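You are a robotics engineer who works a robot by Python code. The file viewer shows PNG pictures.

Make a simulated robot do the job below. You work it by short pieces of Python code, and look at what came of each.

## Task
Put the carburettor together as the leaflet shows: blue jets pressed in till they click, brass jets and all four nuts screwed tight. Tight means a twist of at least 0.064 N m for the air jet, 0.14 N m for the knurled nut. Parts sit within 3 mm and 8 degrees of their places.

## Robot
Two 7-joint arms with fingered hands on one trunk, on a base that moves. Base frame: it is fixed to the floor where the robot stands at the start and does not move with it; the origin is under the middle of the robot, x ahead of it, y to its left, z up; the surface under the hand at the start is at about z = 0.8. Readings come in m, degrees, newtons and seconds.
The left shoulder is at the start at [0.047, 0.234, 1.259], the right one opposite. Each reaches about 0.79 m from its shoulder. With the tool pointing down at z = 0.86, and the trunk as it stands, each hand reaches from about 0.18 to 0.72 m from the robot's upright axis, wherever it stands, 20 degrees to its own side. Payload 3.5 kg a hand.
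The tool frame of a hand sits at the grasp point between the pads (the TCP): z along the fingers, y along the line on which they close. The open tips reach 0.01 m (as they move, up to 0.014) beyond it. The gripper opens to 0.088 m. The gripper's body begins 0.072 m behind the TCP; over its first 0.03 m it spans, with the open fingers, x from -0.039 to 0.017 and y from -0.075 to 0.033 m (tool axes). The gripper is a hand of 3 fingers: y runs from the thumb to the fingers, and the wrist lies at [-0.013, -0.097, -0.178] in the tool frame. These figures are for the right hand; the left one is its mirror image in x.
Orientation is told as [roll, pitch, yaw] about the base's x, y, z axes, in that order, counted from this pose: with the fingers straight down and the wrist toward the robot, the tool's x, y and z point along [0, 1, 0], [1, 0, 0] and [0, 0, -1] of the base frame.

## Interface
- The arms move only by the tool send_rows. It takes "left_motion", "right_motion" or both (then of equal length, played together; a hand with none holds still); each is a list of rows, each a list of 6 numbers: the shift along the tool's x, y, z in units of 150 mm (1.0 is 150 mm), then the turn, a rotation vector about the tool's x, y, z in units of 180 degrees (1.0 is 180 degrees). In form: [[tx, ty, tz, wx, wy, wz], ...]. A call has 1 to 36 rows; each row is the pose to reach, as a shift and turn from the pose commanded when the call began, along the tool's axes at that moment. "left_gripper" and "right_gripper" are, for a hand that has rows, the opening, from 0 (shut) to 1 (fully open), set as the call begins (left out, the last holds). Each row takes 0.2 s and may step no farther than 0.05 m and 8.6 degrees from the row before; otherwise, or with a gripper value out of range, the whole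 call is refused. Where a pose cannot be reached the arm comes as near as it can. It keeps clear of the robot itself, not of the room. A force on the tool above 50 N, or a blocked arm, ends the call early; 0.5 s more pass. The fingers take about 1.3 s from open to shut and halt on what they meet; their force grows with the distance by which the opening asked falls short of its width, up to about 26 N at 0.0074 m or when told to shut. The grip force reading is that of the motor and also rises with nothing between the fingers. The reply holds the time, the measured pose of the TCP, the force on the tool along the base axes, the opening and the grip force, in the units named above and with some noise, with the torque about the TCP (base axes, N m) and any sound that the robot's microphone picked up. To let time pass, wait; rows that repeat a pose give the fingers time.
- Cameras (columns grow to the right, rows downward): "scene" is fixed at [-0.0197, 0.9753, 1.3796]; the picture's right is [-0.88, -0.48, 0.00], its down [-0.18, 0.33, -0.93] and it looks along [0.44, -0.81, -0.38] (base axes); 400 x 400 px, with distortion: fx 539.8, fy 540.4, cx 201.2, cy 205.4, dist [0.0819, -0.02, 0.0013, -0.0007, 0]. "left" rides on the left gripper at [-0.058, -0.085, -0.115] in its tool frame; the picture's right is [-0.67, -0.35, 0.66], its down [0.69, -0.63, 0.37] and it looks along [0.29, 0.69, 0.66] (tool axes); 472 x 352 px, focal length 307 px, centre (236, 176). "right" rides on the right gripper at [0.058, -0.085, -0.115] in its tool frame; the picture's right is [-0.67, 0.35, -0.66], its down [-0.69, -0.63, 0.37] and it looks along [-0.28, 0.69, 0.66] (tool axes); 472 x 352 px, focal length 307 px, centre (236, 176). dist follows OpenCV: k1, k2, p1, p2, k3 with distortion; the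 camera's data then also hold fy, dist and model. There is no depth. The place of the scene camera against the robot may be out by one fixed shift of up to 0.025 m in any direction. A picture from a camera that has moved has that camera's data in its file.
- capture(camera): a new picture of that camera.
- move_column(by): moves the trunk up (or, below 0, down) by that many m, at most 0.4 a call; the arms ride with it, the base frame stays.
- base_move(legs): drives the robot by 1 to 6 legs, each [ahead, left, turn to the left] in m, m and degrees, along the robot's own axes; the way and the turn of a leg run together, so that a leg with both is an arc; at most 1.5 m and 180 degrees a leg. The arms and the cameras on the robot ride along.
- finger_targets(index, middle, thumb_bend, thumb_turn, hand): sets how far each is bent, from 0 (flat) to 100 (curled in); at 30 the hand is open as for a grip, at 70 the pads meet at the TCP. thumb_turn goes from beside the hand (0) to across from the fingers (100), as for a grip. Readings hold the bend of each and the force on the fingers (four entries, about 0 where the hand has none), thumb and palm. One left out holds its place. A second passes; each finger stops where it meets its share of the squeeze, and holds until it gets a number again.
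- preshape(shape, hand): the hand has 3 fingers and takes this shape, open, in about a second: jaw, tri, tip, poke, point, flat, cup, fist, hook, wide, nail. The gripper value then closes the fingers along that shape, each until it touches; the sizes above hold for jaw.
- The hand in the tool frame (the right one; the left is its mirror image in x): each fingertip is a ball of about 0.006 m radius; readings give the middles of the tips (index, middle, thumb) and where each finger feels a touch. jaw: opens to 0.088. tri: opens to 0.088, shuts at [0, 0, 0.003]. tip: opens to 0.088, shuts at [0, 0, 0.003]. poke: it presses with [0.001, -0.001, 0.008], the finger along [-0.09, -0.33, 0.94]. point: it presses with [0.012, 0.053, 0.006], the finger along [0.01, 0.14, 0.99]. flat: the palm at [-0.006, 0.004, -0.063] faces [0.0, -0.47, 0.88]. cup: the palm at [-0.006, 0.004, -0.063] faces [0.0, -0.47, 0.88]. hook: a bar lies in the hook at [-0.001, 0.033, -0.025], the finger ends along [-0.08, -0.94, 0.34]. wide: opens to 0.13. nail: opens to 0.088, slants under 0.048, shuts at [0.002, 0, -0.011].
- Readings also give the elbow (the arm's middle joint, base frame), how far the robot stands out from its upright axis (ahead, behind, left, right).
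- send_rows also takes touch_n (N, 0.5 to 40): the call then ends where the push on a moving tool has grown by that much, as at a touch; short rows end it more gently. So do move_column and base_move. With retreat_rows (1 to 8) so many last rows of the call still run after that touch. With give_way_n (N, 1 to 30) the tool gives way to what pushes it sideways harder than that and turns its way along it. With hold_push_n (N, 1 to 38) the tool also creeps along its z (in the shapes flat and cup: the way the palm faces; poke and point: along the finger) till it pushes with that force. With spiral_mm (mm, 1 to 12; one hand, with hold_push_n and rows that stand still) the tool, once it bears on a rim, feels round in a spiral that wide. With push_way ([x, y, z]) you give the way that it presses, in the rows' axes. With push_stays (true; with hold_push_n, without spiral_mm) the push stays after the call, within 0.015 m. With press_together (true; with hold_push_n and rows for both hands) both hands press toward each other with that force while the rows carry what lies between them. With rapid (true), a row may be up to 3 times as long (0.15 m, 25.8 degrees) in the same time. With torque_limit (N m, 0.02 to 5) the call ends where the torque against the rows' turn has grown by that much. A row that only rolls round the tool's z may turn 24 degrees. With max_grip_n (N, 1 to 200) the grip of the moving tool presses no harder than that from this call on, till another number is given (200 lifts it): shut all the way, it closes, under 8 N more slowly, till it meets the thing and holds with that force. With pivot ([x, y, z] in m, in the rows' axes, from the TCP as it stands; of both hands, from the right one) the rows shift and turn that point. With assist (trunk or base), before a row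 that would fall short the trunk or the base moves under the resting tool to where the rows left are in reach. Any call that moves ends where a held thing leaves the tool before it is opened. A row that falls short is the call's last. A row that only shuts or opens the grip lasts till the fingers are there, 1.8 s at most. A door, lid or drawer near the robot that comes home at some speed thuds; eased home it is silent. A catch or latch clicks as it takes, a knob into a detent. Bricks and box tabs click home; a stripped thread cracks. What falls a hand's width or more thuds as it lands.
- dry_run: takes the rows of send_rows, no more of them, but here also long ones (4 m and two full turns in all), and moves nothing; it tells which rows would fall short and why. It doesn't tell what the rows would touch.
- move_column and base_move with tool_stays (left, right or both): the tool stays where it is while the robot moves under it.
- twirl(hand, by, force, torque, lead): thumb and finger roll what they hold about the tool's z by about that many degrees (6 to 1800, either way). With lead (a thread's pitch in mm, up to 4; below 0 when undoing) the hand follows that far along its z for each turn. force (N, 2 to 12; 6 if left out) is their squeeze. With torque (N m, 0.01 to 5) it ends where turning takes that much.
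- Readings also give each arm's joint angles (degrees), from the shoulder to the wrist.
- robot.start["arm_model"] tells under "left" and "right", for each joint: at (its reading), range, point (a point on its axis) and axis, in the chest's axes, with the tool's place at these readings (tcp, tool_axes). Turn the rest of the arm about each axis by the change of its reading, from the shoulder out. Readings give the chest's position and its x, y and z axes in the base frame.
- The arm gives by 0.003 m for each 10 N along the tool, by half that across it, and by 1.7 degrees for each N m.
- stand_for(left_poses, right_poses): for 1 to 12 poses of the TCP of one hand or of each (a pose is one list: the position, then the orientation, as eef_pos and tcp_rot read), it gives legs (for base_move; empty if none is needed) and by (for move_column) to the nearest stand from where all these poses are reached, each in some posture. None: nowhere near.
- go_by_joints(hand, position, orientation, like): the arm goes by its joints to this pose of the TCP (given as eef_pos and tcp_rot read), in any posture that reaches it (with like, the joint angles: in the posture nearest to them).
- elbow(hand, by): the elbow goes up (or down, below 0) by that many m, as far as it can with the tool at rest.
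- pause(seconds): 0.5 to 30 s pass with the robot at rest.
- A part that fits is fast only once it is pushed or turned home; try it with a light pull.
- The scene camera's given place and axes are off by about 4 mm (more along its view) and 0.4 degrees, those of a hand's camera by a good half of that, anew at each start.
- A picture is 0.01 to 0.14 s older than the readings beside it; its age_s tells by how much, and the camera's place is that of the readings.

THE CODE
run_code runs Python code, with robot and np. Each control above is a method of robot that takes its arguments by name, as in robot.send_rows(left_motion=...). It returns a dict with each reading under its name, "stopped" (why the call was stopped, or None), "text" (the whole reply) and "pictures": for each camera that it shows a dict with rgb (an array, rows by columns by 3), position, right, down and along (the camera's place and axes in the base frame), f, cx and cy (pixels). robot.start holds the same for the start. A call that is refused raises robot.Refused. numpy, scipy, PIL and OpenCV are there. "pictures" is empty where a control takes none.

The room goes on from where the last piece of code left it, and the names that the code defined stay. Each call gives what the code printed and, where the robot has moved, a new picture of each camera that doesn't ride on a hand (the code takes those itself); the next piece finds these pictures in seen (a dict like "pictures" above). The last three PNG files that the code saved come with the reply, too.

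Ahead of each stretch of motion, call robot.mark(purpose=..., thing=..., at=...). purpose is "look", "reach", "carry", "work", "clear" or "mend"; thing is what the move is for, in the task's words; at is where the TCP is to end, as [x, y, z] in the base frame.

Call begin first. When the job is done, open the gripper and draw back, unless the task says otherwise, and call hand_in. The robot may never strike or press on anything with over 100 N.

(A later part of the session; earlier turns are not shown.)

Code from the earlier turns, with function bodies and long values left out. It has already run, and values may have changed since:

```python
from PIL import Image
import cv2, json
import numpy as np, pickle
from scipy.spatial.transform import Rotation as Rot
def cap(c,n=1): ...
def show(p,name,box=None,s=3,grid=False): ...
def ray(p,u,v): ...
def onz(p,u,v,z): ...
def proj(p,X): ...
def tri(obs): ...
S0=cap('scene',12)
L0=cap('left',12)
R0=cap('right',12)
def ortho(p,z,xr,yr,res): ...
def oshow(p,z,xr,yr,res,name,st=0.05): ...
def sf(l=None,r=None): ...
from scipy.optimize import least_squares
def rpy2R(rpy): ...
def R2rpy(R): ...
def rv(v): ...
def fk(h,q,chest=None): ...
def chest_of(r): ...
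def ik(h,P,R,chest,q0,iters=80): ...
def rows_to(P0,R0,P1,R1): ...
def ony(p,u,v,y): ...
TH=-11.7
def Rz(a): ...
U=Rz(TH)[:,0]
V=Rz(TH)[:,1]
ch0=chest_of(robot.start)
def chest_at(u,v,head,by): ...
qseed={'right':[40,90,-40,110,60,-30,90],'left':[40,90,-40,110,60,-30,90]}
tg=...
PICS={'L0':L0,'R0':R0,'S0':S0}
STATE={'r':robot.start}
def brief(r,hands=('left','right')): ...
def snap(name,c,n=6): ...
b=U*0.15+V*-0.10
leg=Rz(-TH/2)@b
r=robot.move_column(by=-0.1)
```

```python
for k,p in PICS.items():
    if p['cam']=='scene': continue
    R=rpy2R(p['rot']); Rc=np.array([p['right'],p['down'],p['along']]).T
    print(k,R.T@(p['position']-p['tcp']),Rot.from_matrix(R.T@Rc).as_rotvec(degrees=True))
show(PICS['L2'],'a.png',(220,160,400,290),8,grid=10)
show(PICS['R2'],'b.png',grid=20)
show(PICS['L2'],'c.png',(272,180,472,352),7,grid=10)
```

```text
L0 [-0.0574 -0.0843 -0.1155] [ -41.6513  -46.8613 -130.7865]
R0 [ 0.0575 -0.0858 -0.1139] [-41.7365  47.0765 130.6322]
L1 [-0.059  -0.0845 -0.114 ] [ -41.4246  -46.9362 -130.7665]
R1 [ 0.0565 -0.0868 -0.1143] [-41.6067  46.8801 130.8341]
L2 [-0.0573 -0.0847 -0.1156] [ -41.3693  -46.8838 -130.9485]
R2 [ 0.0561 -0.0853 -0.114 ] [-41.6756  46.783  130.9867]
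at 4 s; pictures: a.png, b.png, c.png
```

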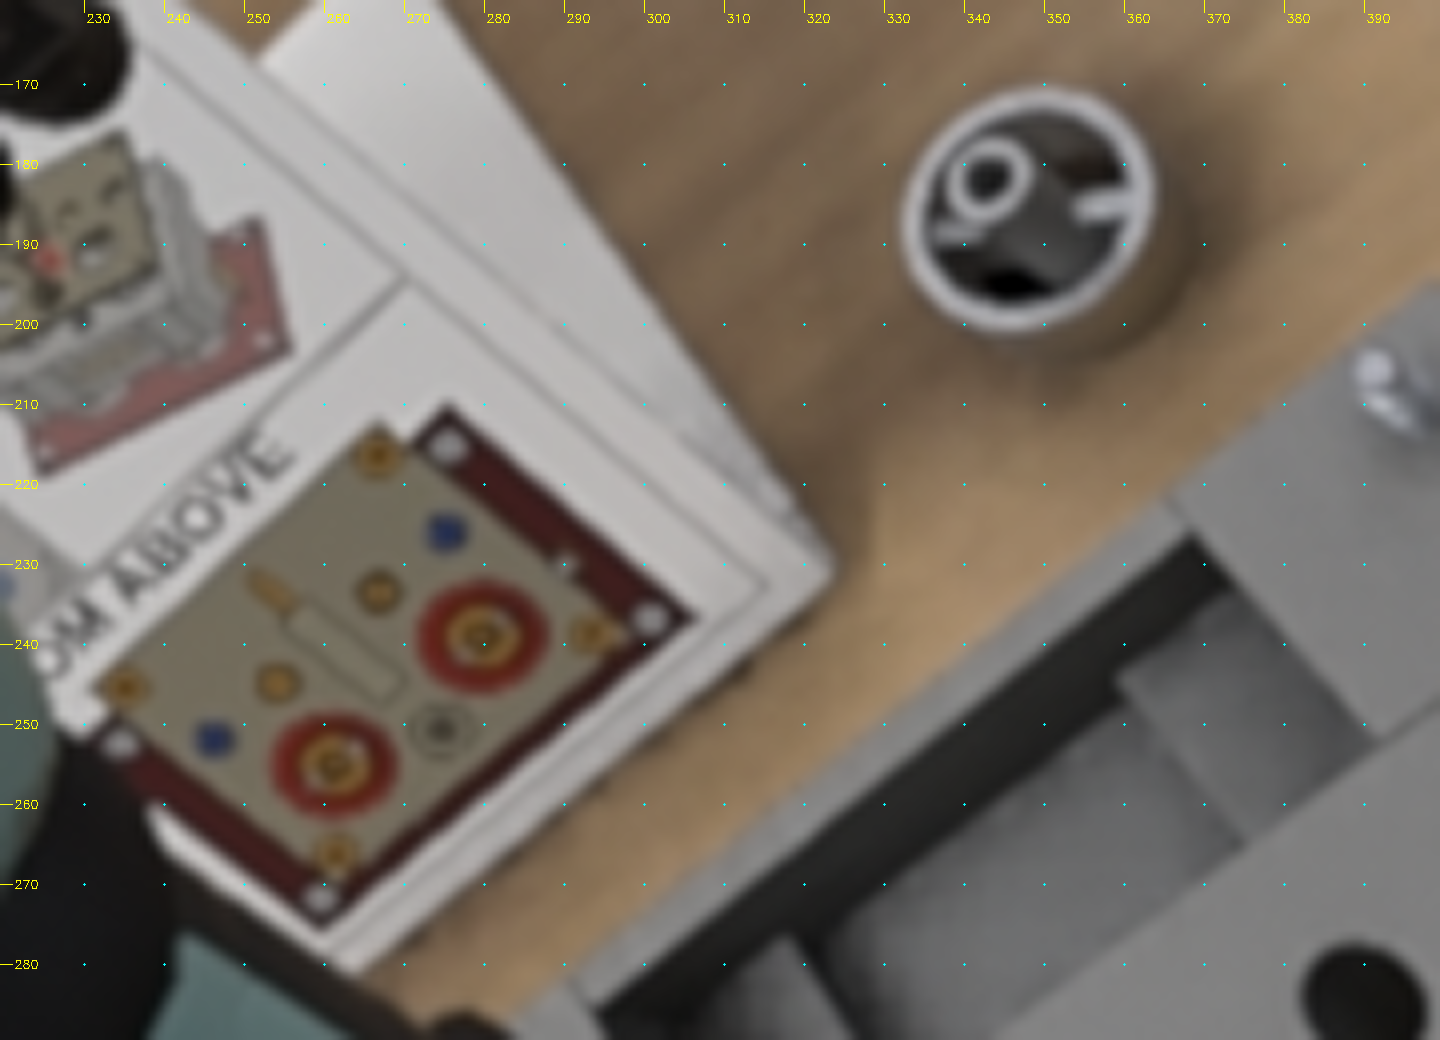

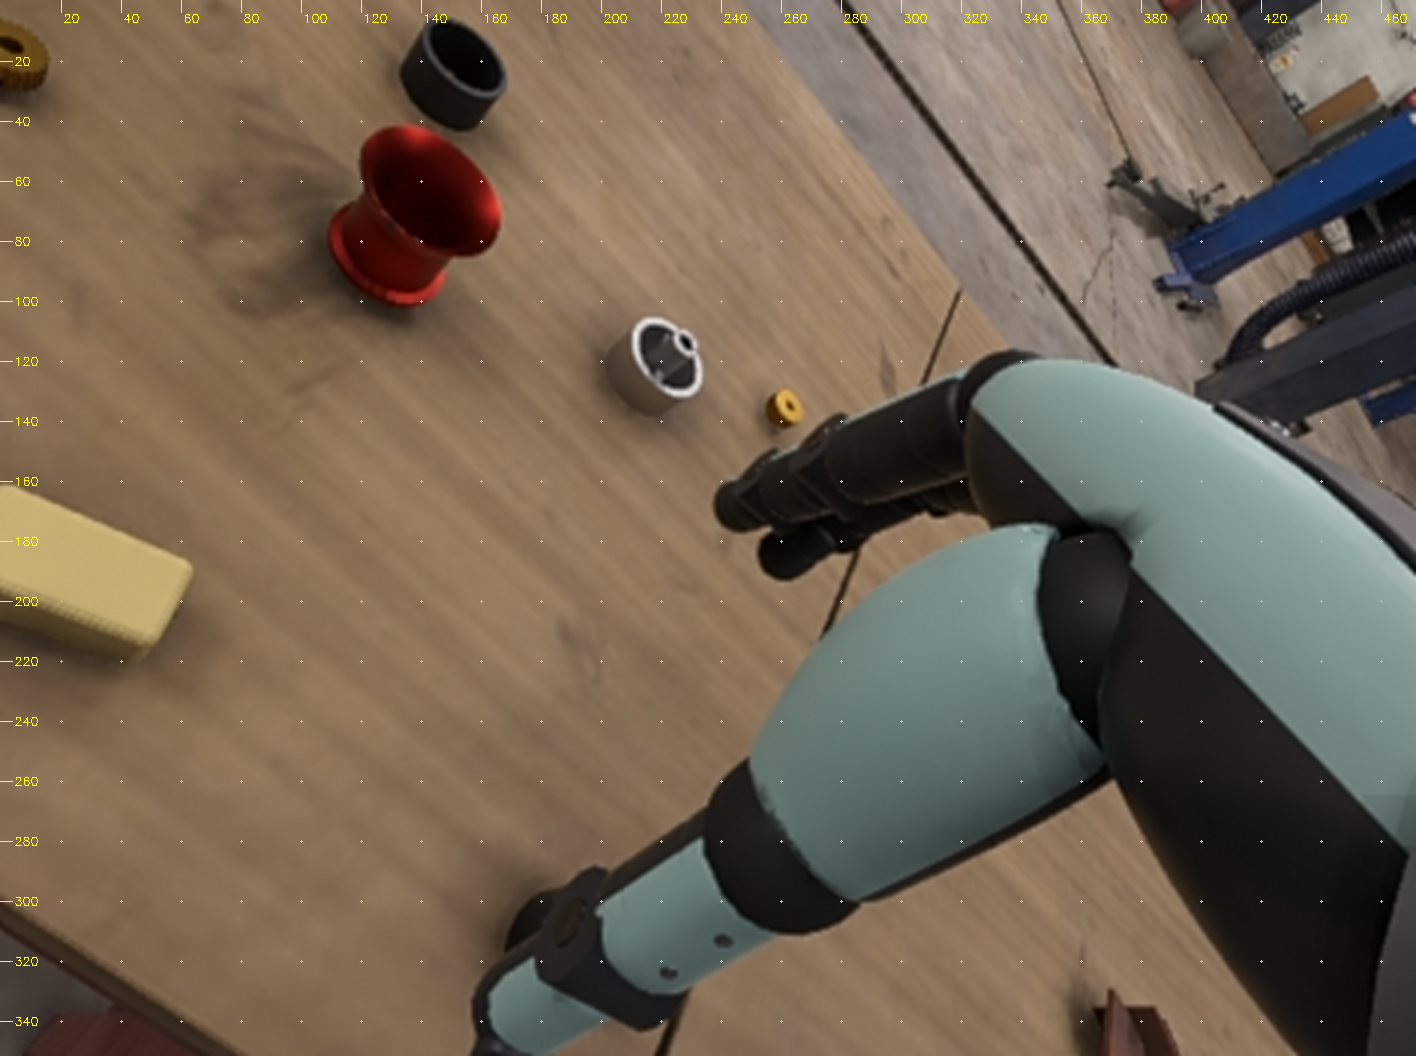

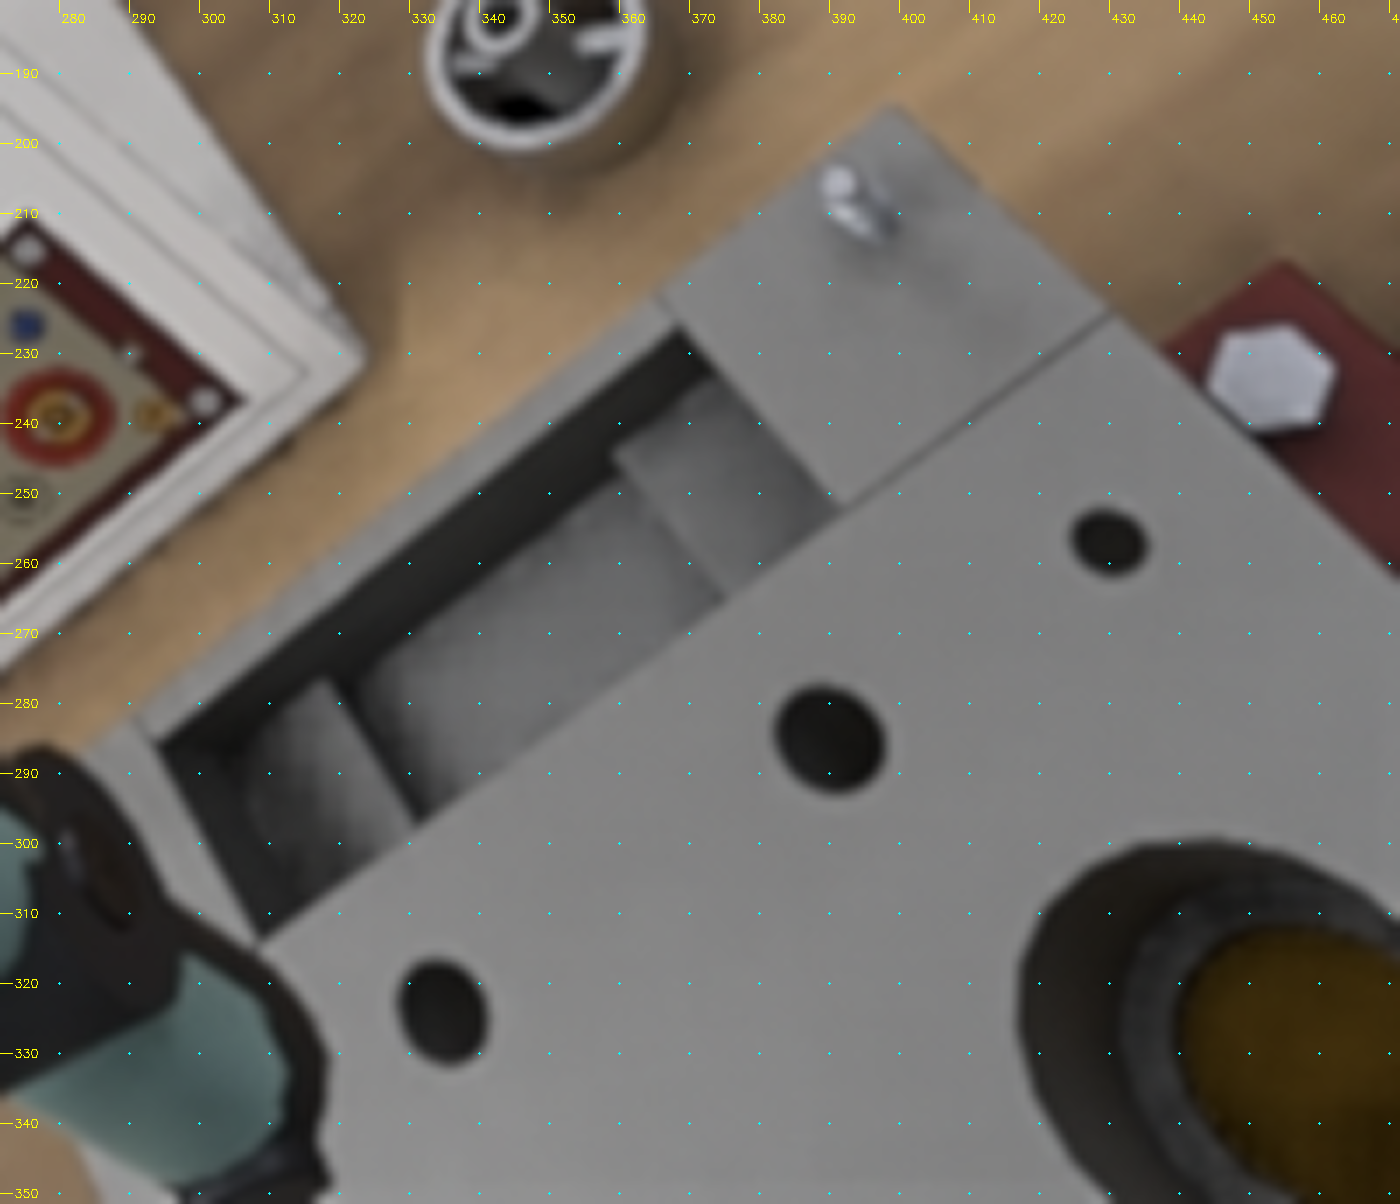

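```python
from scipy.ndimage import map_coordinates, gaussian_filter1d
def camR(p):
    M=np.array([p['right'],p['down'],p['along']]).T; u,s,vt=np.linalg.svd(M); return u@vt
CAL={'left':np.zeros(6),'right':np.zeros(6),'scene':np.zeros(6)}  # shift (m), turn (rad) in camera axes
def cal(p,c=None,extra=None):
    if isinstance(p,str): p=PICS[p]
    if p.get('caled'): return p
    c=CAL[p['cam']] if c is None else c
    if extra is None: extra=p.get('adj')
    if extra is not None: c=c+extra
    R=camR(p); q=dict(p); q['position']=p['position']+R@c[:3]; R2=R@rv(c[3:])
    q['right'],q['down'],q['along']=R2.T; q['caled']=True; return q
def sample(p,uv,ch=None):
    a=p['flt']
    g=a.mean(2) if ch is None else a@np.array(ch,float)
    return map_coordinates(g,[uv[...,1],uv[...,0]],order=3,mode='nearest')
def edge_pts(p,uv,nrm,pol,w,ch=None,minc=4):
    t=np.arange(-w-1,w+1.01,0.2); S=sample(p,uv[:,None,:]+nrm[:,None,:]*t[None,:,None],ch)
    G=gaussian_filter1d(S,2.0,axis=1,order=1)/0.2
    G=G*pol if pol else np.abs(G)
    G[:,np.abs(t)>w]=-1e9
    out=[];idx=[]
    H,W=p['rgb'].shape[:2]
    for i in range(len(uv)):
        j=G[i].argmax()
        if G[i,j]<minc or G[i,j-1]<-1e8 or G[i,j+1]<-1e8: continue
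        a,b,c=G[i,j-1:j+2]; d=0.5*(a-c)/(a-2*b+c-1e-12)
        e=uv[i]+nrm[i]*(t[j]+0.2*d)
        if 1.5<e[0]<W-2.5 and 1.5<e[1]<H-2.5: out.append(e);idx.append(i)
    return np.array(out).reshape(-1,2),idx
def backz(p,uv,z):
    uv=np.atleast_2d(uv).astype(float)
    if 'dist' in p:
        K=np.array([[p['f'],0,p['cx']],[0,p['fy'],p['cy']],[0,0,1]]); xy=cv2.undistortPoints(uv[:,None,:],K,np.array(p['dist']))[:,0]
    else: xy=(uv-[p['cx'],p['cy']])/p['f']
    d=xy[:,:1]*p['right']+xy[:,1:]*p['down']+p['along']
    return p['position']+d*((z-p['position'][2])/d[:,2:])
def circ(X,r,n=72,a0=0,a1=360):
    a=np.radians(np.linspace(a0,a1,n,endpoint=False)); return np.array(X)+r*np.stack([np.cos(a),np.sin(a),0*a],-1)
def fitcirc(p,X,r,pol=1,w=2.5,ch=None,arc=(0,360),fixr=False,minc=4,it=3):
    """pol=+1: darker inside. returns centre, radius, pixel, rms px, n"""
    p=cal(p); X=np.array(X,float)
    for k in range(it):
        C=circ(X,r,72,*arc); uv=proj(p,C); T=np.cross([0,0,1.],C-X); tg=proj(p,C+T*0.01)-uv
        n=np.stack([tg[:,1],-tg[:,0]],-1); n/=np.linalg.norm(n,axis=1)[:,None]
        n*=np.sign(((uv-proj(p,X))*n).sum(1))[:,None]
        e,idx=edge_pts(p,uv,n,pol,w if k==0 else max(1.2,w/(k+1)),ch,minc)
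        if len(e)<8: return None
        Q=backz(p,e,X[2])[:,:2]; sc=np.linalg.norm(X-p['position'])/p['f']
        f=lambda v:(np.linalg.norm(Q-v[:2],axis=1)-(r if fixr else v[2]))/sc
        s=least_squares(f,[X[0],X[1]]+([] if fixr else [r]),loss='cauchy',f_scale=0.25,x_scale=sc)
        X[:2]=s.x[:2]
        if not fixr: r=s.x[2]
    res=np.abs(f(s.x))
    return dict(X=X,r=r,uv=proj(p,X)[0],med=np.median(res),n=int((res<0.6).sum()),e=e)
def overlay(p,name,curves,box=None,s=4,pts=None):
    p=cal(p); a=p['rgb']
    if box is None: box=(0,0,a.shape[1],a.shape[0])
    x0,y0,x1,y1=[int(b) for b in box]; x0=max(x0,0);y0=max(y0,0)
    im=np.ascontiguousarray(cv2.resize(a[y0:y1,x0:x1],None,fx=s,fy=s,interpolation=cv2.INTER_CUBIC))
    for c in curves:
        uv=(proj(p,c)-[x0,y0]+0.5)*s-0.5
        for q in uv:
            if abs(q).max()<5000: cv2.circle(im,(int(q[0]*16),int(q[1]*16)),14,(0,255,0),-1,cv2.LINE_AA,4)
    if pts is not None:
        for q in (np.array(pts)-[x0,y0]+0.5)*s-0.5: cv2.circle(im,(int(q[0]*16),int(q[1]*16)),14,(255,0,255),-1,cv2.LINE_AA,4)
    if name: Image.fromarray(im).save(name)
    return im
OBS={}  # (feature,pic)->(u,v,sigma,angular radius)
def addc(f,pic,u,v,z,r,pol=1,sig=0.15,**kw):
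    p=cal(pic); o=fitcirc(p,onz(p,u,v,z),r,pol,**kw)
    if o is None: print(f,pic,'none'); return
    OBS[(f,pic)]=(o['uv'][0],o['uv'][1],sig); print(f,pic,o['X'],'r',round(o['r'],5),'med',round(o['med'],2),'n',o['n']); return o
ZT=0.906
for a in [('wellL','L0',448.7,126,ZT,.0058),('idleL','L0',416.5,145.2,ZT,.0037),('boreL','L0',464,161,ZT,.02),
 ('boreR','R0',99,56,ZT,.02),('pump','R0',60.5,26.7,ZT,.008),('wellR','R0',121.3,40.5,ZT,.0058),('idleR','R0',140,66,ZT,.0037),
 ('wellL','L1',371,330,ZT,.0058),('wellR','L1',417,299,ZT,.0058),('idleR','L1',450,277,ZT,.0037),('idleL','L1',343.5,348,ZT,.0037),
 ('wellL','L2',334.7,324,ZT,.0058),('wellR','L2',390,285,ZT,.0058),('idleR','L2',430,257,ZT,.0037),
 ('boreR','S0',232.2,181,ZT,.02),('boreL','S0',209.6,190.4,ZT,.02),('pump','S0',227.6,187.5,ZT,.008),('wellR','S0',214.6,178.3,ZT,.0058),('wellL','S0',198.7,184.8,ZT,.0058)]:
    addc(*a,sig=0.3 if a[1]=='S0' else 0.15)
ZC=0.807
for a in [('cI1','L0',396.5,8),('cI1','R0',219.3,54.2),('cI1','L1',314,142),('cI1','L2',289.5,117.3),('cW1','R0',227.7,69),('cW1','L1',331,129.7),('cW1','L2',307.7,102.7),
  ('cW2','R0',240.6,91.8),('cW2','L1',360,109.3),('cW2','L2',338.5,78),('cI2','R0',248.6,106.5),('cI2','L1',379.7,95.3),('cI2','L2',360.3,61),('cI2','R1',140,16)]:
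    addc(*a,ZC,0.008,sig=0.3)
```

```text
wellL L0 [ 0.6034 -0.1552  0.906 ] r 0.0059 med 0.06 n 72
idleL L0 [ 0.6116 -0.1166  0.906 ] r 0.00332 med 0.03 n 72
boreL L0 [ 0.561 -0.132  0.906] r 0.02064 med 0.04 n 43
boreR R0 [ 0.5366 -0.226   0.906 ] r 0.02053 med 0.09 n 72
pump R0 [ 0.5253 -0.1789  0.906 ] r 0.00794 med 0.05 n 72
wellR R0 [ 0.5844 -0.2218  0.906 ] r 0.00576 med 0.05 n 72
idleR R0 [ 0.5766 -0.2602  0.906 ] r 0.00324 med 0.05 n 72
wellL L1 [ 0.6056 -0.1585  0.906 ] r 0.00597 med 0.06 n 72
wellR L1 [ 0.5928 -0.2182  0.906 ] r 0.006 med 0.05 n 72
idleR L1 [ 0.5845 -0.2567  0.906 ] r 0.00358 med 0.04 n 72
idleL L1 [ 0.6139 -0.1202  0.906 ] r 0.0034 med 0.07 n 46
wellL L2 [ 0.6036 -0.159   0.906 ] r 0.00603 med 0.06 n 72
wellR L2 [ 0.5909 -0.2182  0.906 ] r 0.00608 med 0.06 n 72
idleR L2 [ 0.5827 -0.2564  0.906 ] r 0.00368 med 0.04 n 72
boreR S0 [ 0.5445 -0.2264  0.906 ] r 0.02097 med 0.15 n 71
boreL S0 [ 0.5632 -0.1364  0.906 ] r 0.02124 med 0.12 n 67
pump S0 [ 0.533  -0.1761  0.906 ] r 0.008 med 0.19 n 72
wellR S0 [ 0.5935 -0.2231  0.906 ] r 0.00706 med 0.23 n 70
wellL S0 [ 0.6063 -0.1589  0.906 ] r 0.00667 med 0.12 n 72
cI1 L0 [ 0.9177 -0.3137  0.807 ] r 0.00845 med 0.1 n 72
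cI1 R0 [ 0.9157 -0.3126  0.807 ] r 0.00838 med 0.14 n 66
cI1 L1 [ 0.9183 -0.3141  0.807 ] r 0.0088 med 0.05 n 72
cI1 L2 [ 0.9157 -0.3134  0.807 ] r 0.00878 med 0.08 n 72
cW1 R0 [ 0.9009 -0.3499  0.807 ] r 0.00836 med 0.14 n 72
cW1 L1 [ 0.9029 -0.3511  0.807 ] r 0.00857 med 0.07 n 72
cW1 L2 [ 0.9003 -0.3503  0.807 ] r 0.0086 med 0.08 n 72
cW2 R0 [ 0.8774 -0.4072  0.807 ] r 0.00845 med 0.06 n 72
cW2 L1 [ 0.8788 -0.4086  0.807 ] r 0.00881 med 0.08 n 72
cW2 L2 [ 0.8763 -0.4076  0.807 ] r 0.00878 med 0.08 n 72
cI2 R0 [ 0.8627 -0.4443  0.807 ] r 0.00817 med 0.1 n 72
cI2 L1 [ 0.8632 -0.4456  0.807 ] r 0.00903 med 0.08 n 72
cI2 L2 [ 0.8608 -0.4448  0.807 ] r 0.00884 med 0.06 n 72
cI2 R1 [ 0.8581 -0.4437  0.807 ] r 0.009 med 0.09 n 72
at 4 s; pictures: none, as the robot has not moved
```

```python
def addp(f,pic,u,v,sig=0.5): OBS[(f,pic)]=(u,v,sig)
for a in [('boltNL','L0',452,235.5),('boltNL','S0',209,234.8),('boltFL','L0',402.5,167.3),('boltFL','S0',172.8,221.5),('boltNR','R0',76.3,137.7),('boltNR','S0',257.7,210),('boltFR','R0',139.5,109.5),('boltFR','L2',453,233.6),
 ('studFR','L2',391.3,205.6),('studFR','R0',170.6,56),('studFR','S0',212.3,164.6),('studFL','L0',389,119.5),('studFL','S0',173,179),('studNL','L0',448,194.5),('studNL','S0',211,190.5),('studNR','R0',100.5,76.8),('studNR','S0',250,174.3),
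 ('rackc2','L0',418,274.5),('rackc2','S0',202.3,243),('ventAtop','L0',454,48.3),('ventAtop','R0',175,62),('ventAtop','L2',343,182),('ventAtop','L1',368.3,206),
 ('ventBtop','R1',184.3,146.7),('ventBtop','R2',228,113.7),('nut3','R0',159.3,162.5),('nut3','R2',3.3,15),('nut4','R1',220.7,160.7),('nut4','R2',262.7,134.7),('nut4','S0',258.5,157),('nut1','L0',276.7,214),('nut1','S0',87,248),
 ('ch_c1','L2',368.7,226.3),('ch_c2','L2',391.8,252.5),('ch_c2','R0',141.5,49.7),('ch_c1','R0',155.5,46),('ch_c1','L1',399,250),('ch_c2','L1',417.3,272.3),
 ('leafBR','L0',423,95),('leafBR','L1',350.7,247.7),('leafBR','L2',323.8,230.7),('leafTR','L1',207.3,121.3),('leafTR','L2',150,79.3),('leafTR','S0',127,103.7),('leafBL','L0',237,217.5),('leafBL','S0',35.5,261),
 ('foot','R0',196.8,31.5),('foot','L1',294.3,172),('foot','L2',268,151)]:
    addp(*a,sig=0.6)
addc('chokeA','R0',237.5,152.5,0.826,0.0175,pol=1,sig=0.4,w=2)
addc('chokeA','R1',118,66,0.826,0.0175,pol=1,sig=0.4,w=2)
addc('chokeA','R2',154,18.5,0.826,0.0175,pol=1,sig=0.4,w=2)
addc('chokeB','R1',147.5,322.5,0.826,0.0175,pol=1,sig=0.4,w=2.5)
addp('chokeB','S0',342.5,169.7)
PTS={}
def BA(pose_sig=(0.0002,0.0004),verbose=True,feats=None):
    from collections import Counter
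    from scipy.sparse import lil_matrix
    cnt=Counter(f for f,_ in OBS); fs=[f for f in cnt if cnt[f]>1 and (feats is None or f in feats)]
    pics=sorted({p for f,p in OBS if f in fs}); cams=['left','right','scene']
    X0=[tri([(cal(p),o[0],o[1]) for (ff,p),o in OBS.items() if ff==f])[0] for f in fs]
    by={p:[(fs.index(f),)+o for (f,pp),o in OBS.items() if pp==p and f in fs] for p in pics}
    by={p:np.array(v) for p,v in by.items()}
    nP=len(pics)
    sc=np.r_[[0.0025]*3,[0.0045]*3,[0.0025]*3,[0.0045]*3,[0.015]*3,[0.007]*3]; sp=np.r_[[pose_sig[0]]*3,[pose_sig[1]]*3]
    def res(x,det=False):
        C=(x[:18]*sc).reshape(3,6); A=x[18:18+6*nP].reshape(nP,6)*sp; X=x[18+6*nP:].reshape(-1,3)*1e-3
        out=[x[:18+6*nP]];d={}
        for i,pn in enumerate(pics):
            p=PICS[pn]; q=cal(p,C[cams.index(p['cam'])],A[i]); o=by[pn]
            e=proj(q,X[o[:,0].astype(int)])-o[:,1:3]; d[pn]=e
            e=e/o[:,3:4]; n=np.linalg.norm(e,axis=1,keepdims=True); e=e*np.sqrt(2*4*(np.sqrt(1+n*n/4)-1))/(n+1e-9)
            out.append(e.ravel())
        return d if det else np.concatenate(out)
    x0=np.r_[np.concatenate([CAL[c] for c in cams])/sc,np.zeros(6*nP),np.ravel(X0)*1e3]
    s=least_squares(res,x0,method='lm' ,max_nfev=20000); x=s.x
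    cov=np.linalg.inv(s.jac.T@s.jac); sd=np.sqrt(np.diag(cov))
    for i,c in enumerate(cams): CAL[c]=(x[:18]*sc)[6*i:6*i+6]
    for i,pn in enumerate(pics): PICS[pn]['adj']=x[18+6*i:24+6*i]*sp
    for i,f in enumerate(fs): PTS[f]=x[18+6*nP+3*i:21+6*nP+3*i]*1e-3
    print('cost',round(2*s.cost,1),'dof',len(s.fun)-len(x))
    for i,c in enumerate(cams): print(c,np.round(CAL[c][:3]*1e3,2),np.round(np.degrees(CAL[c][3:]),3),'+-',np.round((sd[:18]*sc)[6*i:6*i+3]*1e3,2))
    d=res(x,True)
    if verbose:
        for i,f in enumerate(fs): print(f,PTS[f],np.round(sd[18+6*nP+3*i:21+6*nP+3*i],1),cnt[f])
    for pn in pics:
        for o,e in zip(by[pn],d[pn]):
            if np.linalg.norm(e)>2.5*o[3]: print('  off',fs[int(o[0])],pn,np.round(e,2))
    print('adj',{pn:round(float(np.linalg.norm(x[18+6*i:24+6*i])),1) for i,pn in enumerate(pics)})
BA()
```

```text
chokeA R0 [ 0.6987 -0.4743  0.826 ] r 0.01742 med 0.15 n 63
chokeA R1 [ 0.6951 -0.4736  0.826 ] r 0.01847 med 0.11 n 59
chokeA R2 [ 0.6931 -0.4747  0.826 ] r 0.01802 med 0.14 n 67
chokeB R1 [ 0.3733 -0.6714  0.826 ] r 0.01821 med 0.05 n 64
cost 36.0 dof 75
left [-0.01 -0.92  1.47] [-0.352  0.14   0.063] +- [1.95 1.81 1.95]
right [-1.31 -3.27 -0.87] [-0.353 -0.155  0.267] +- [1.77 1.76 1.75]
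scene [2.13 2.25 6.87] [-0.274 -0.147 -0.102] +- [5.4  6.21 6.63]
wellL [ 0.6061 -0.156   0.8976] [2.3 2.  2.1] 4
idleL [ 0.6145 -0.1169  0.8975] [2.4 2.1 2.1] 2
boreL [ 0.563  -0.1326  0.8979] [2.3 2.  2.4] 2
boreR [ 0.544  -0.2209  0.8982] [2.2 1.9 2.2] 2
pump [ 0.5331 -0.1723  0.8979] [2.2 2.  2.2] 2
wellR [ 0.5931 -0.2169  0.8979] [2.3 1.9 2.1] 4
idleR [ 0.5848 -0.2561  0.8978] [2.2 1.9 2.1] 3
cI1 [ 0.9172 -0.3122  0.8028] [3.3 2.5 2.8] 4
cW1 [ 0.9014 -0.3493  0.8034] [3.5 2.4 3.2] 3
cW2 [ 0.8773 -0.4067  0.8035] [3.3 2.4 3. ] 3
cI2 [ 0.8605 -0.4431  0.8049] [2.9 2.3 2.5] 4
boltNL [ 0.5304 -0.0694  0.8108] [2.5 2.2 3. ] 2
boltFL [ 0.6482 -0.094   0.8107] [2.9 2.4 3. ] 2
boltNR [ 0.4882 -0.2655  0.8117] [2.4 1.9 2.8] 2
boltFR [ 0.606  -0.2905  0.8104] [2.5 2.  3.2] 2
studFR [ 0.6289 -0.2726  0.914 ] [2.4 2.  2.4] 3
studFL [ 0.6595 -0.1189  0.915 ] [2.9 2.3 2.8] 2
studNL [ 0.5372 -0.0933  0.9154] [2.4 2.1 2.8] 2
studNR [ 0.5054 -0.246   0.9149] [2.4 1.9 2.5] 2
rackc2 [ 0.5136 -0.0045  0.8213] [2.5 2.2 2.9] 2
ventAtop [ 0.7318 -0.2699  0.8332] [2.8 2.2 2.8] 4
ventBtop [ 0.6285 -0.6189  0.8334] [6.4 3.  6.1] 2
nut3 [ 0.5521 -0.3698  0.8121] [2.8 1.9 2.9] 2
nut4 [ 0.6731 -0.7024  0.8101] [3.8 2.9 3.5] 3
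nut1 [0.7439 0.1237 0.8093] [3.4 2.8 3.1] 2
ch_c1 [ 0.6387 -0.2461  0.8989] [2.5 2.  2.6] 3
ch_c2 [ 0.609  -0.2398  0.8988] [2.4 2.  2.6] 3
leafBR [ 0.7264 -0.2008  0.8023] [3.  2.3 3.4] 3
leafTR [ 0.8751 -0.2322  1.0618] [3.5 2.4 2.4] 3
leafBL [0.8158 0.2119 0.7996] [3.8 3.1 3.3] 2
foot [ 0.9152 -0.2417  0.7983] [5.  2.6 4.5] 3
chokeA [ 0.6972 -0.4724  0.8235] [3.4 2.  2.8] 3
chokeB [ 0.3728 -0.6689  0.8233] [2.  2.4 3.8] 2
adj {'L0': 0.2, 'L1': 1.6, 'L2': 1.6, 'R0': 0.9, 'R1': 1.1, 'R2': 0.8, 'S0': 0.0}
at 4 s; pictures: none, as the robot has not moved
```

```python
from scipy.spatial.transform import Slerp
MS={'left':[],'right':[]}
def _addmount(h,p,pos,rot):
    R=rpy2R(rot); MS[h].append(np.r_[R.T@(p['position']-np.array(pos)),Rot.from_matrix(R.T@camR(p)).as_rotvec()])
for k,p in PICS.items():
    if p['cam']!='scene': _addmount(p['cam'],p,p['tcp'],p['rot'])
def mount(h):
    o='left' if h=='right' else 'right'; m=np.array([-1,1,1,1,-1,-1.])
    a=np.vstack([np.array(MS[h]),np.array(MS[o])*m]).mean(0) if SHARED else np.array(MS[h]).mean(0)
    return a[:3],rv(a[3:])
SHARED=True
def tcp_of(p):
    t,Rm=mount(p['cam']); R=camR(p)@Rm.T; return p['position']-R@t,R
NOW={}
def upd(r):
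    STATE['r']=r
    for h in ['left','right']:
        p=robot.capture(camera=h)['pictures'][h]; p['cam']=h
        _addmount(h,p,r[h+'_eef_pos'],r[h+'_tcp_rot']); NOW[h]=tcp_of(p)
    return r
for h,k in [('left','L2'),('right','R2')]: NOW[h]=tcp_of(PICS[k])
SKIP=('left_','right_','trunk','robot x','stands','chest','time')
def rep(r,h,full=False):
    P,R=NOW[h]
    print(f"t {r['time']} stop {r['stopped']} | {h} P {np.round(P,4)} rpy {np.round(R2rpy(R),2)} F {r[h+'_contact_force']} M {r[h+'_moment']} open {r[h+'_opening']} gf {r[h+'_gripper_force']} ff {r[h+'_finger forces']}")
    if full: print('   q',np.round(r[h+'_joint angles']),'elbow',r[h+'_elbow'],'tips',r[h+'_fingertips'],'bend',r[h+'_bend'])
    for l in r['text'].split('\n'):
        if not l.startswith(SKIP) or 'touch' in l or 'mean' in l: print('   >',l)
def asR(R,cur):
    if R is None: return cur
    if np.isscalar(R): return rpy2R([0,0,R])
    R=np.array(R,float); return rpy2R(R) if R.shape==(3,) else R
def dense(P0,R0,wps,rad):
    Ps=[np.array(P0)];Rs=[R0]
    for P,R in wps: Ps.append(np.array(P,float)); Rs.append(asR(R,Rs[-1]))
    Ps=np.array(Ps); n=len(Ps)-1; sl=Slerp(np.arange(n+1),Rot.from_matrix(Rs))
    L=np.linalg.norm(np.diff(Ps,axis=0),axis=1)+1e-9; T=np.linspace(0,n,200*n+1)
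    lin=lambda t:np.stack([np.interp(t,np.arange(n+1),Ps[:,i]) for i in range(3)],-1)
    Q=lin(T)
    for k in range(1,n):
        d=min(rad if np.isscalar(rad) else rad[k-1],0.49*L[k-1],0.49*L[k])
        if d<1e-5: continue
        a,b=k-d/L[k-1],k+d/L[k]; m=(T>=a)&(T<=b); tt=T[m]
        w=np.where(tt<k,0.5*(tt-a)/(k-a),0.5+0.5*(tt-k)/(b-k))[:,None]
        Q[m]=(1-w)**2*lin(a)+2*w*(1-w)*Ps[k]+w*w*lin(b)
    return Q,sl(T)
def plan(h,wps,step=0.04,astep=7.0,rad=0.04,n=None,ease=True,start=None):
    P0,R0=NOW[h] if start is None else start
    Q,RR=dense(P0,R0,wps,rad)
    c=np.maximum(np.linalg.norm(np.diff(Q,axis=0),axis=1)/step,np.degrees((RR[:-1].inv()*RR[1:]).magnitude())/astep)+1e-9
    s=np.r_[0,np.cumsum(c)]; tot=s[-1]
    def prof(n):
        if not ease: return np.ones(n)
        i=np.arange(n)+0.5; return np.minimum(1,np.minimum(i/1.6+0.05,(n-i)/2.2+0.03))
    if n is None:
        n=1
        while tot/prof(n).sum()*prof(n).max()>1.0: n+=1
    w=np.cumsum(prof(n)); w=w/w[-1]*tot
    f=np.interp(w,s,np.arange(len(s))); idx=np.arange(len(s))
    Pn=np.stack([np.interp(f,idx,Q[:,i]) for i in range(3)],-1); Rn=Slerp(idx,RR)(f).as_matrix()
    return [[float(x) for x in rows_to(P0,R0,Pn[i],Rn[i])] for i in range(n)]
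def go(h,wps,grip=None,step=0.04,astep=7.0,rad=0.04,hold=0,dry=False,full=False,ease=True,**kw):
    rows=plan(h,wps,step,astep,rad,ease=ease); rows+= [rows[-1]]*hold
    if dry:
        t=robot.dry_run(**{h+'_motion':rows})['text']; print(len(rows),t.split('\n')[0]); return t
    a={h+'_motion':rows}
    if grip is not None: a[h+'_gripper']=float(grip)
    r=upd(robot.send_rows(**a,**kw)); rep(r,h,full); return r
def mark(p,t,at): robot.mark(purpose=p,thing=t,at=[round(float(x),4) for x in at])
W=[([0.79,0.05,1.09],-14)]
go('left',W,dry=True)
mark('look','leaflet',W[-1][0])
r=go('left',W,full=True)
snap('L3','left',16); show(PICS['L3'],'a.png',grid=20)
```

```text
10 every row is in reach
t 6.7 stop None | left P [0.7897 0.0499 1.0896] rpy [ -0.15   0.09 -14.13] F [0.7, -0.3, 0.4] M [0.03, -0.01, 0.01] open 0.0877 gf 0.0 ff [0.0, 0.1, 0.0, 0.0, 0.0, 0.0]
   q [ 96.  76. -70.  88. 105. -79.  57.] elbow [0.4814, 0.2687, 1.222] tips [[-0.0048, 0.0496, 0.002], [0.0089, 0.0501, 0.0034], [-0.0004, -0.0496, 0.0008]] bend [30.0, 30.0, 30.0, 97.0]
   > left joints allow a turn about the tool's z of: [90.0, -110.0]
at 7 s; pictures: scene, a.png
```

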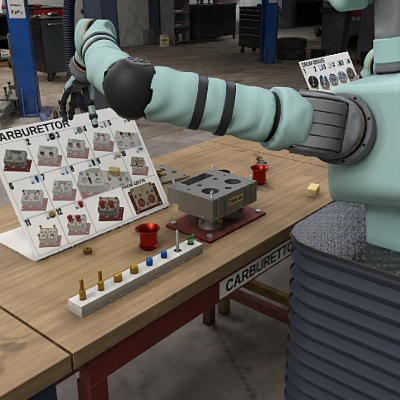

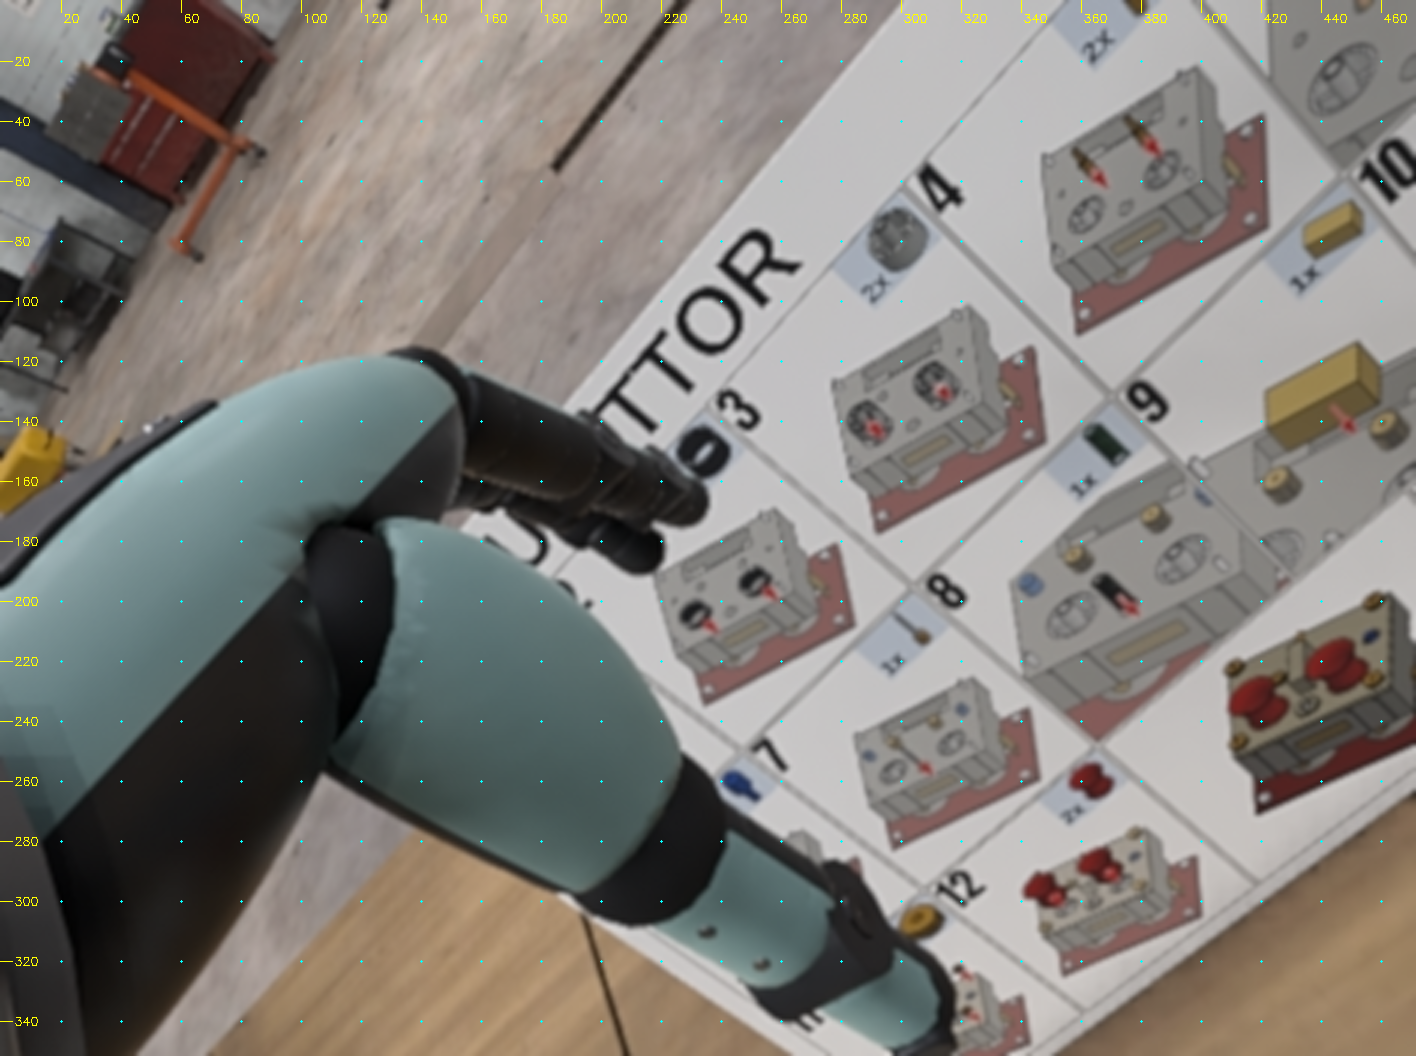

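```python
def rect(p,a0,a1,b0,b1,res):
    p=cal(p); O=PTS['leafBL']; ex=PTS['leafBR']-O; ex/=np.linalg.norm(ex); ey=PTS['leafTR']-PTS['leafBR']; ey-=ex*(ey@ex); ey/=np.linalg.norm(ey)
    A,B=np.meshgrid(np.arange(a0,a1,res),np.arange(b1,b0,-res)); uv=proj(p,O+A.reshape(-1,1)*ex+B.reshape(-1,1)*ey).astype(np.float32)
    f=p['flt'].astype(np.float32); f=f+1.6*(f-cv2.GaussianBlur(f,(0,0),1.1))
    return np.clip(cv2.remap(f,uv[:,0].reshape(A.shape),uv[:,1].reshape(A.shape),cv2.INTER_LANCZOS4)*1.2,0,255).astype(np.uint8)
Image.fromarray(rect('L3',0.07,0.40,0.0,0.27,0.00022)).save('a.png')
Image.fromarray(rect('L3',0.16,0.38,0.085,0.27,0.00016)).save('b.png')
```

```text
at 7 s; pictures: a.png, b.png
```

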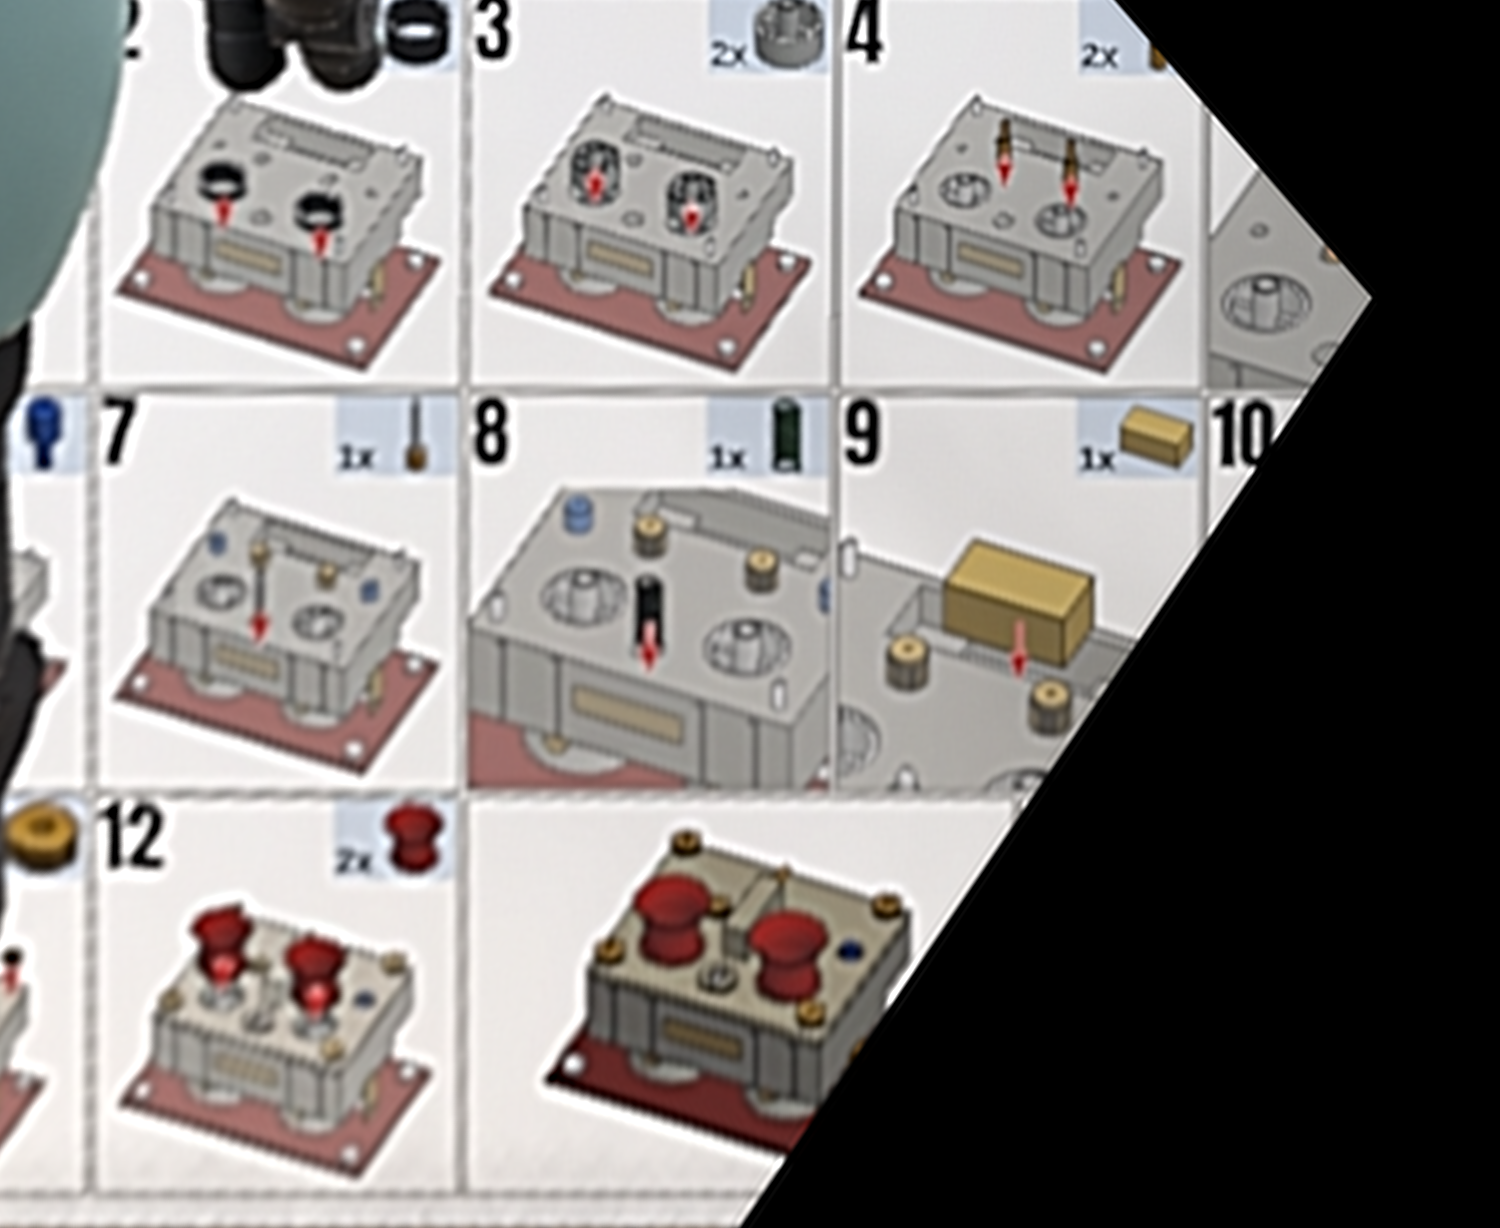

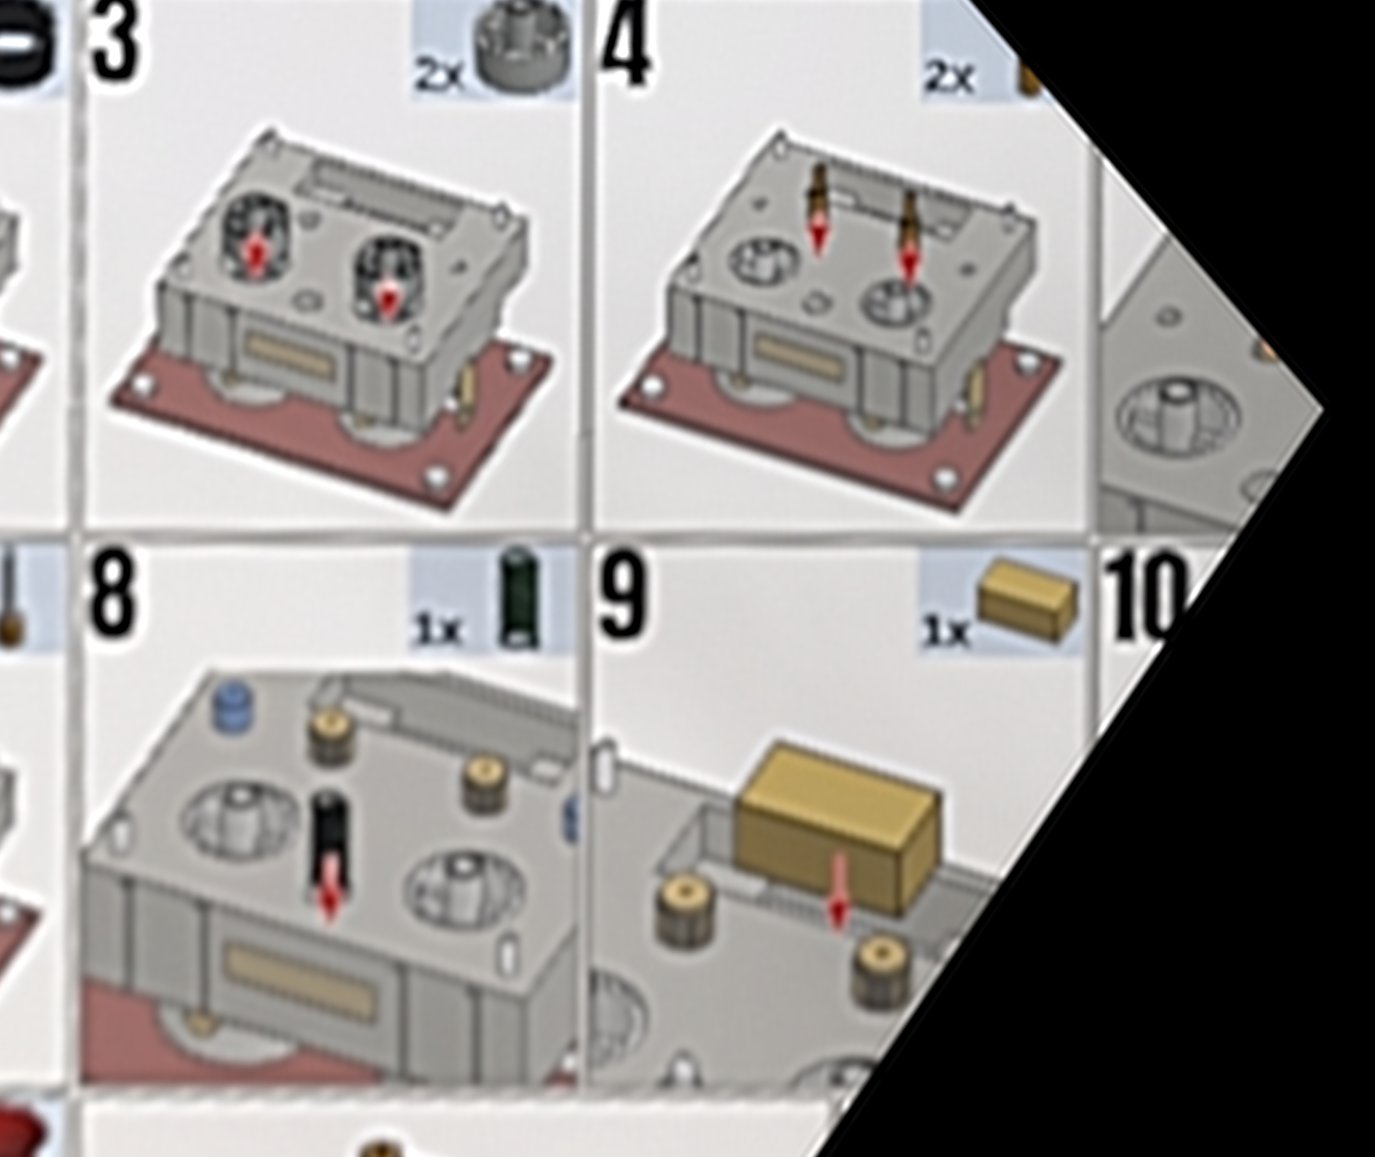

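```python
cB=PTS['chokeB']
W=[([cB[0],cB[1],0.875],-40)]
go('right',W,dry=True)
mark('reach','black choke tube',[cB[0],cB[1],0.8215])
r=go('right',W,grip=0.72,full=True)
snap('R3','right'); 
overlay('R3','a.png',[circ(cB,0.018,36),circ(cB-[0,0,0.024],0.0205,36)],s=3)
```

```text
6 every row is in reach
t 9.1 stop None | right P [ 0.3712 -0.6669  0.875 ] rpy [  0.23   0.03 -40.14] F [0.2, 0.6, -0.6] M [-0.01, 0.0, -0.02] open 0.0625 gf 0.1 ff [0.0, 0.0, 0.0, 0.0, 0.1, 0.0]
   q [ 39. 120. -71. 132.  41. -42. 114.] elbow [0.0863, -0.6403, 1.2634] tips [[0.0045, 0.0368, 0.003], [-0.0093, 0.0371, 0.0029], [0.0002, -0.0378, 0.0026]] bend [42.0, 41.0, 41.0, 99.0]
   > right joints allow a turn about the tool's z of: [60.0, -360.0]
at 9 s; pictures: scene, a.png
```

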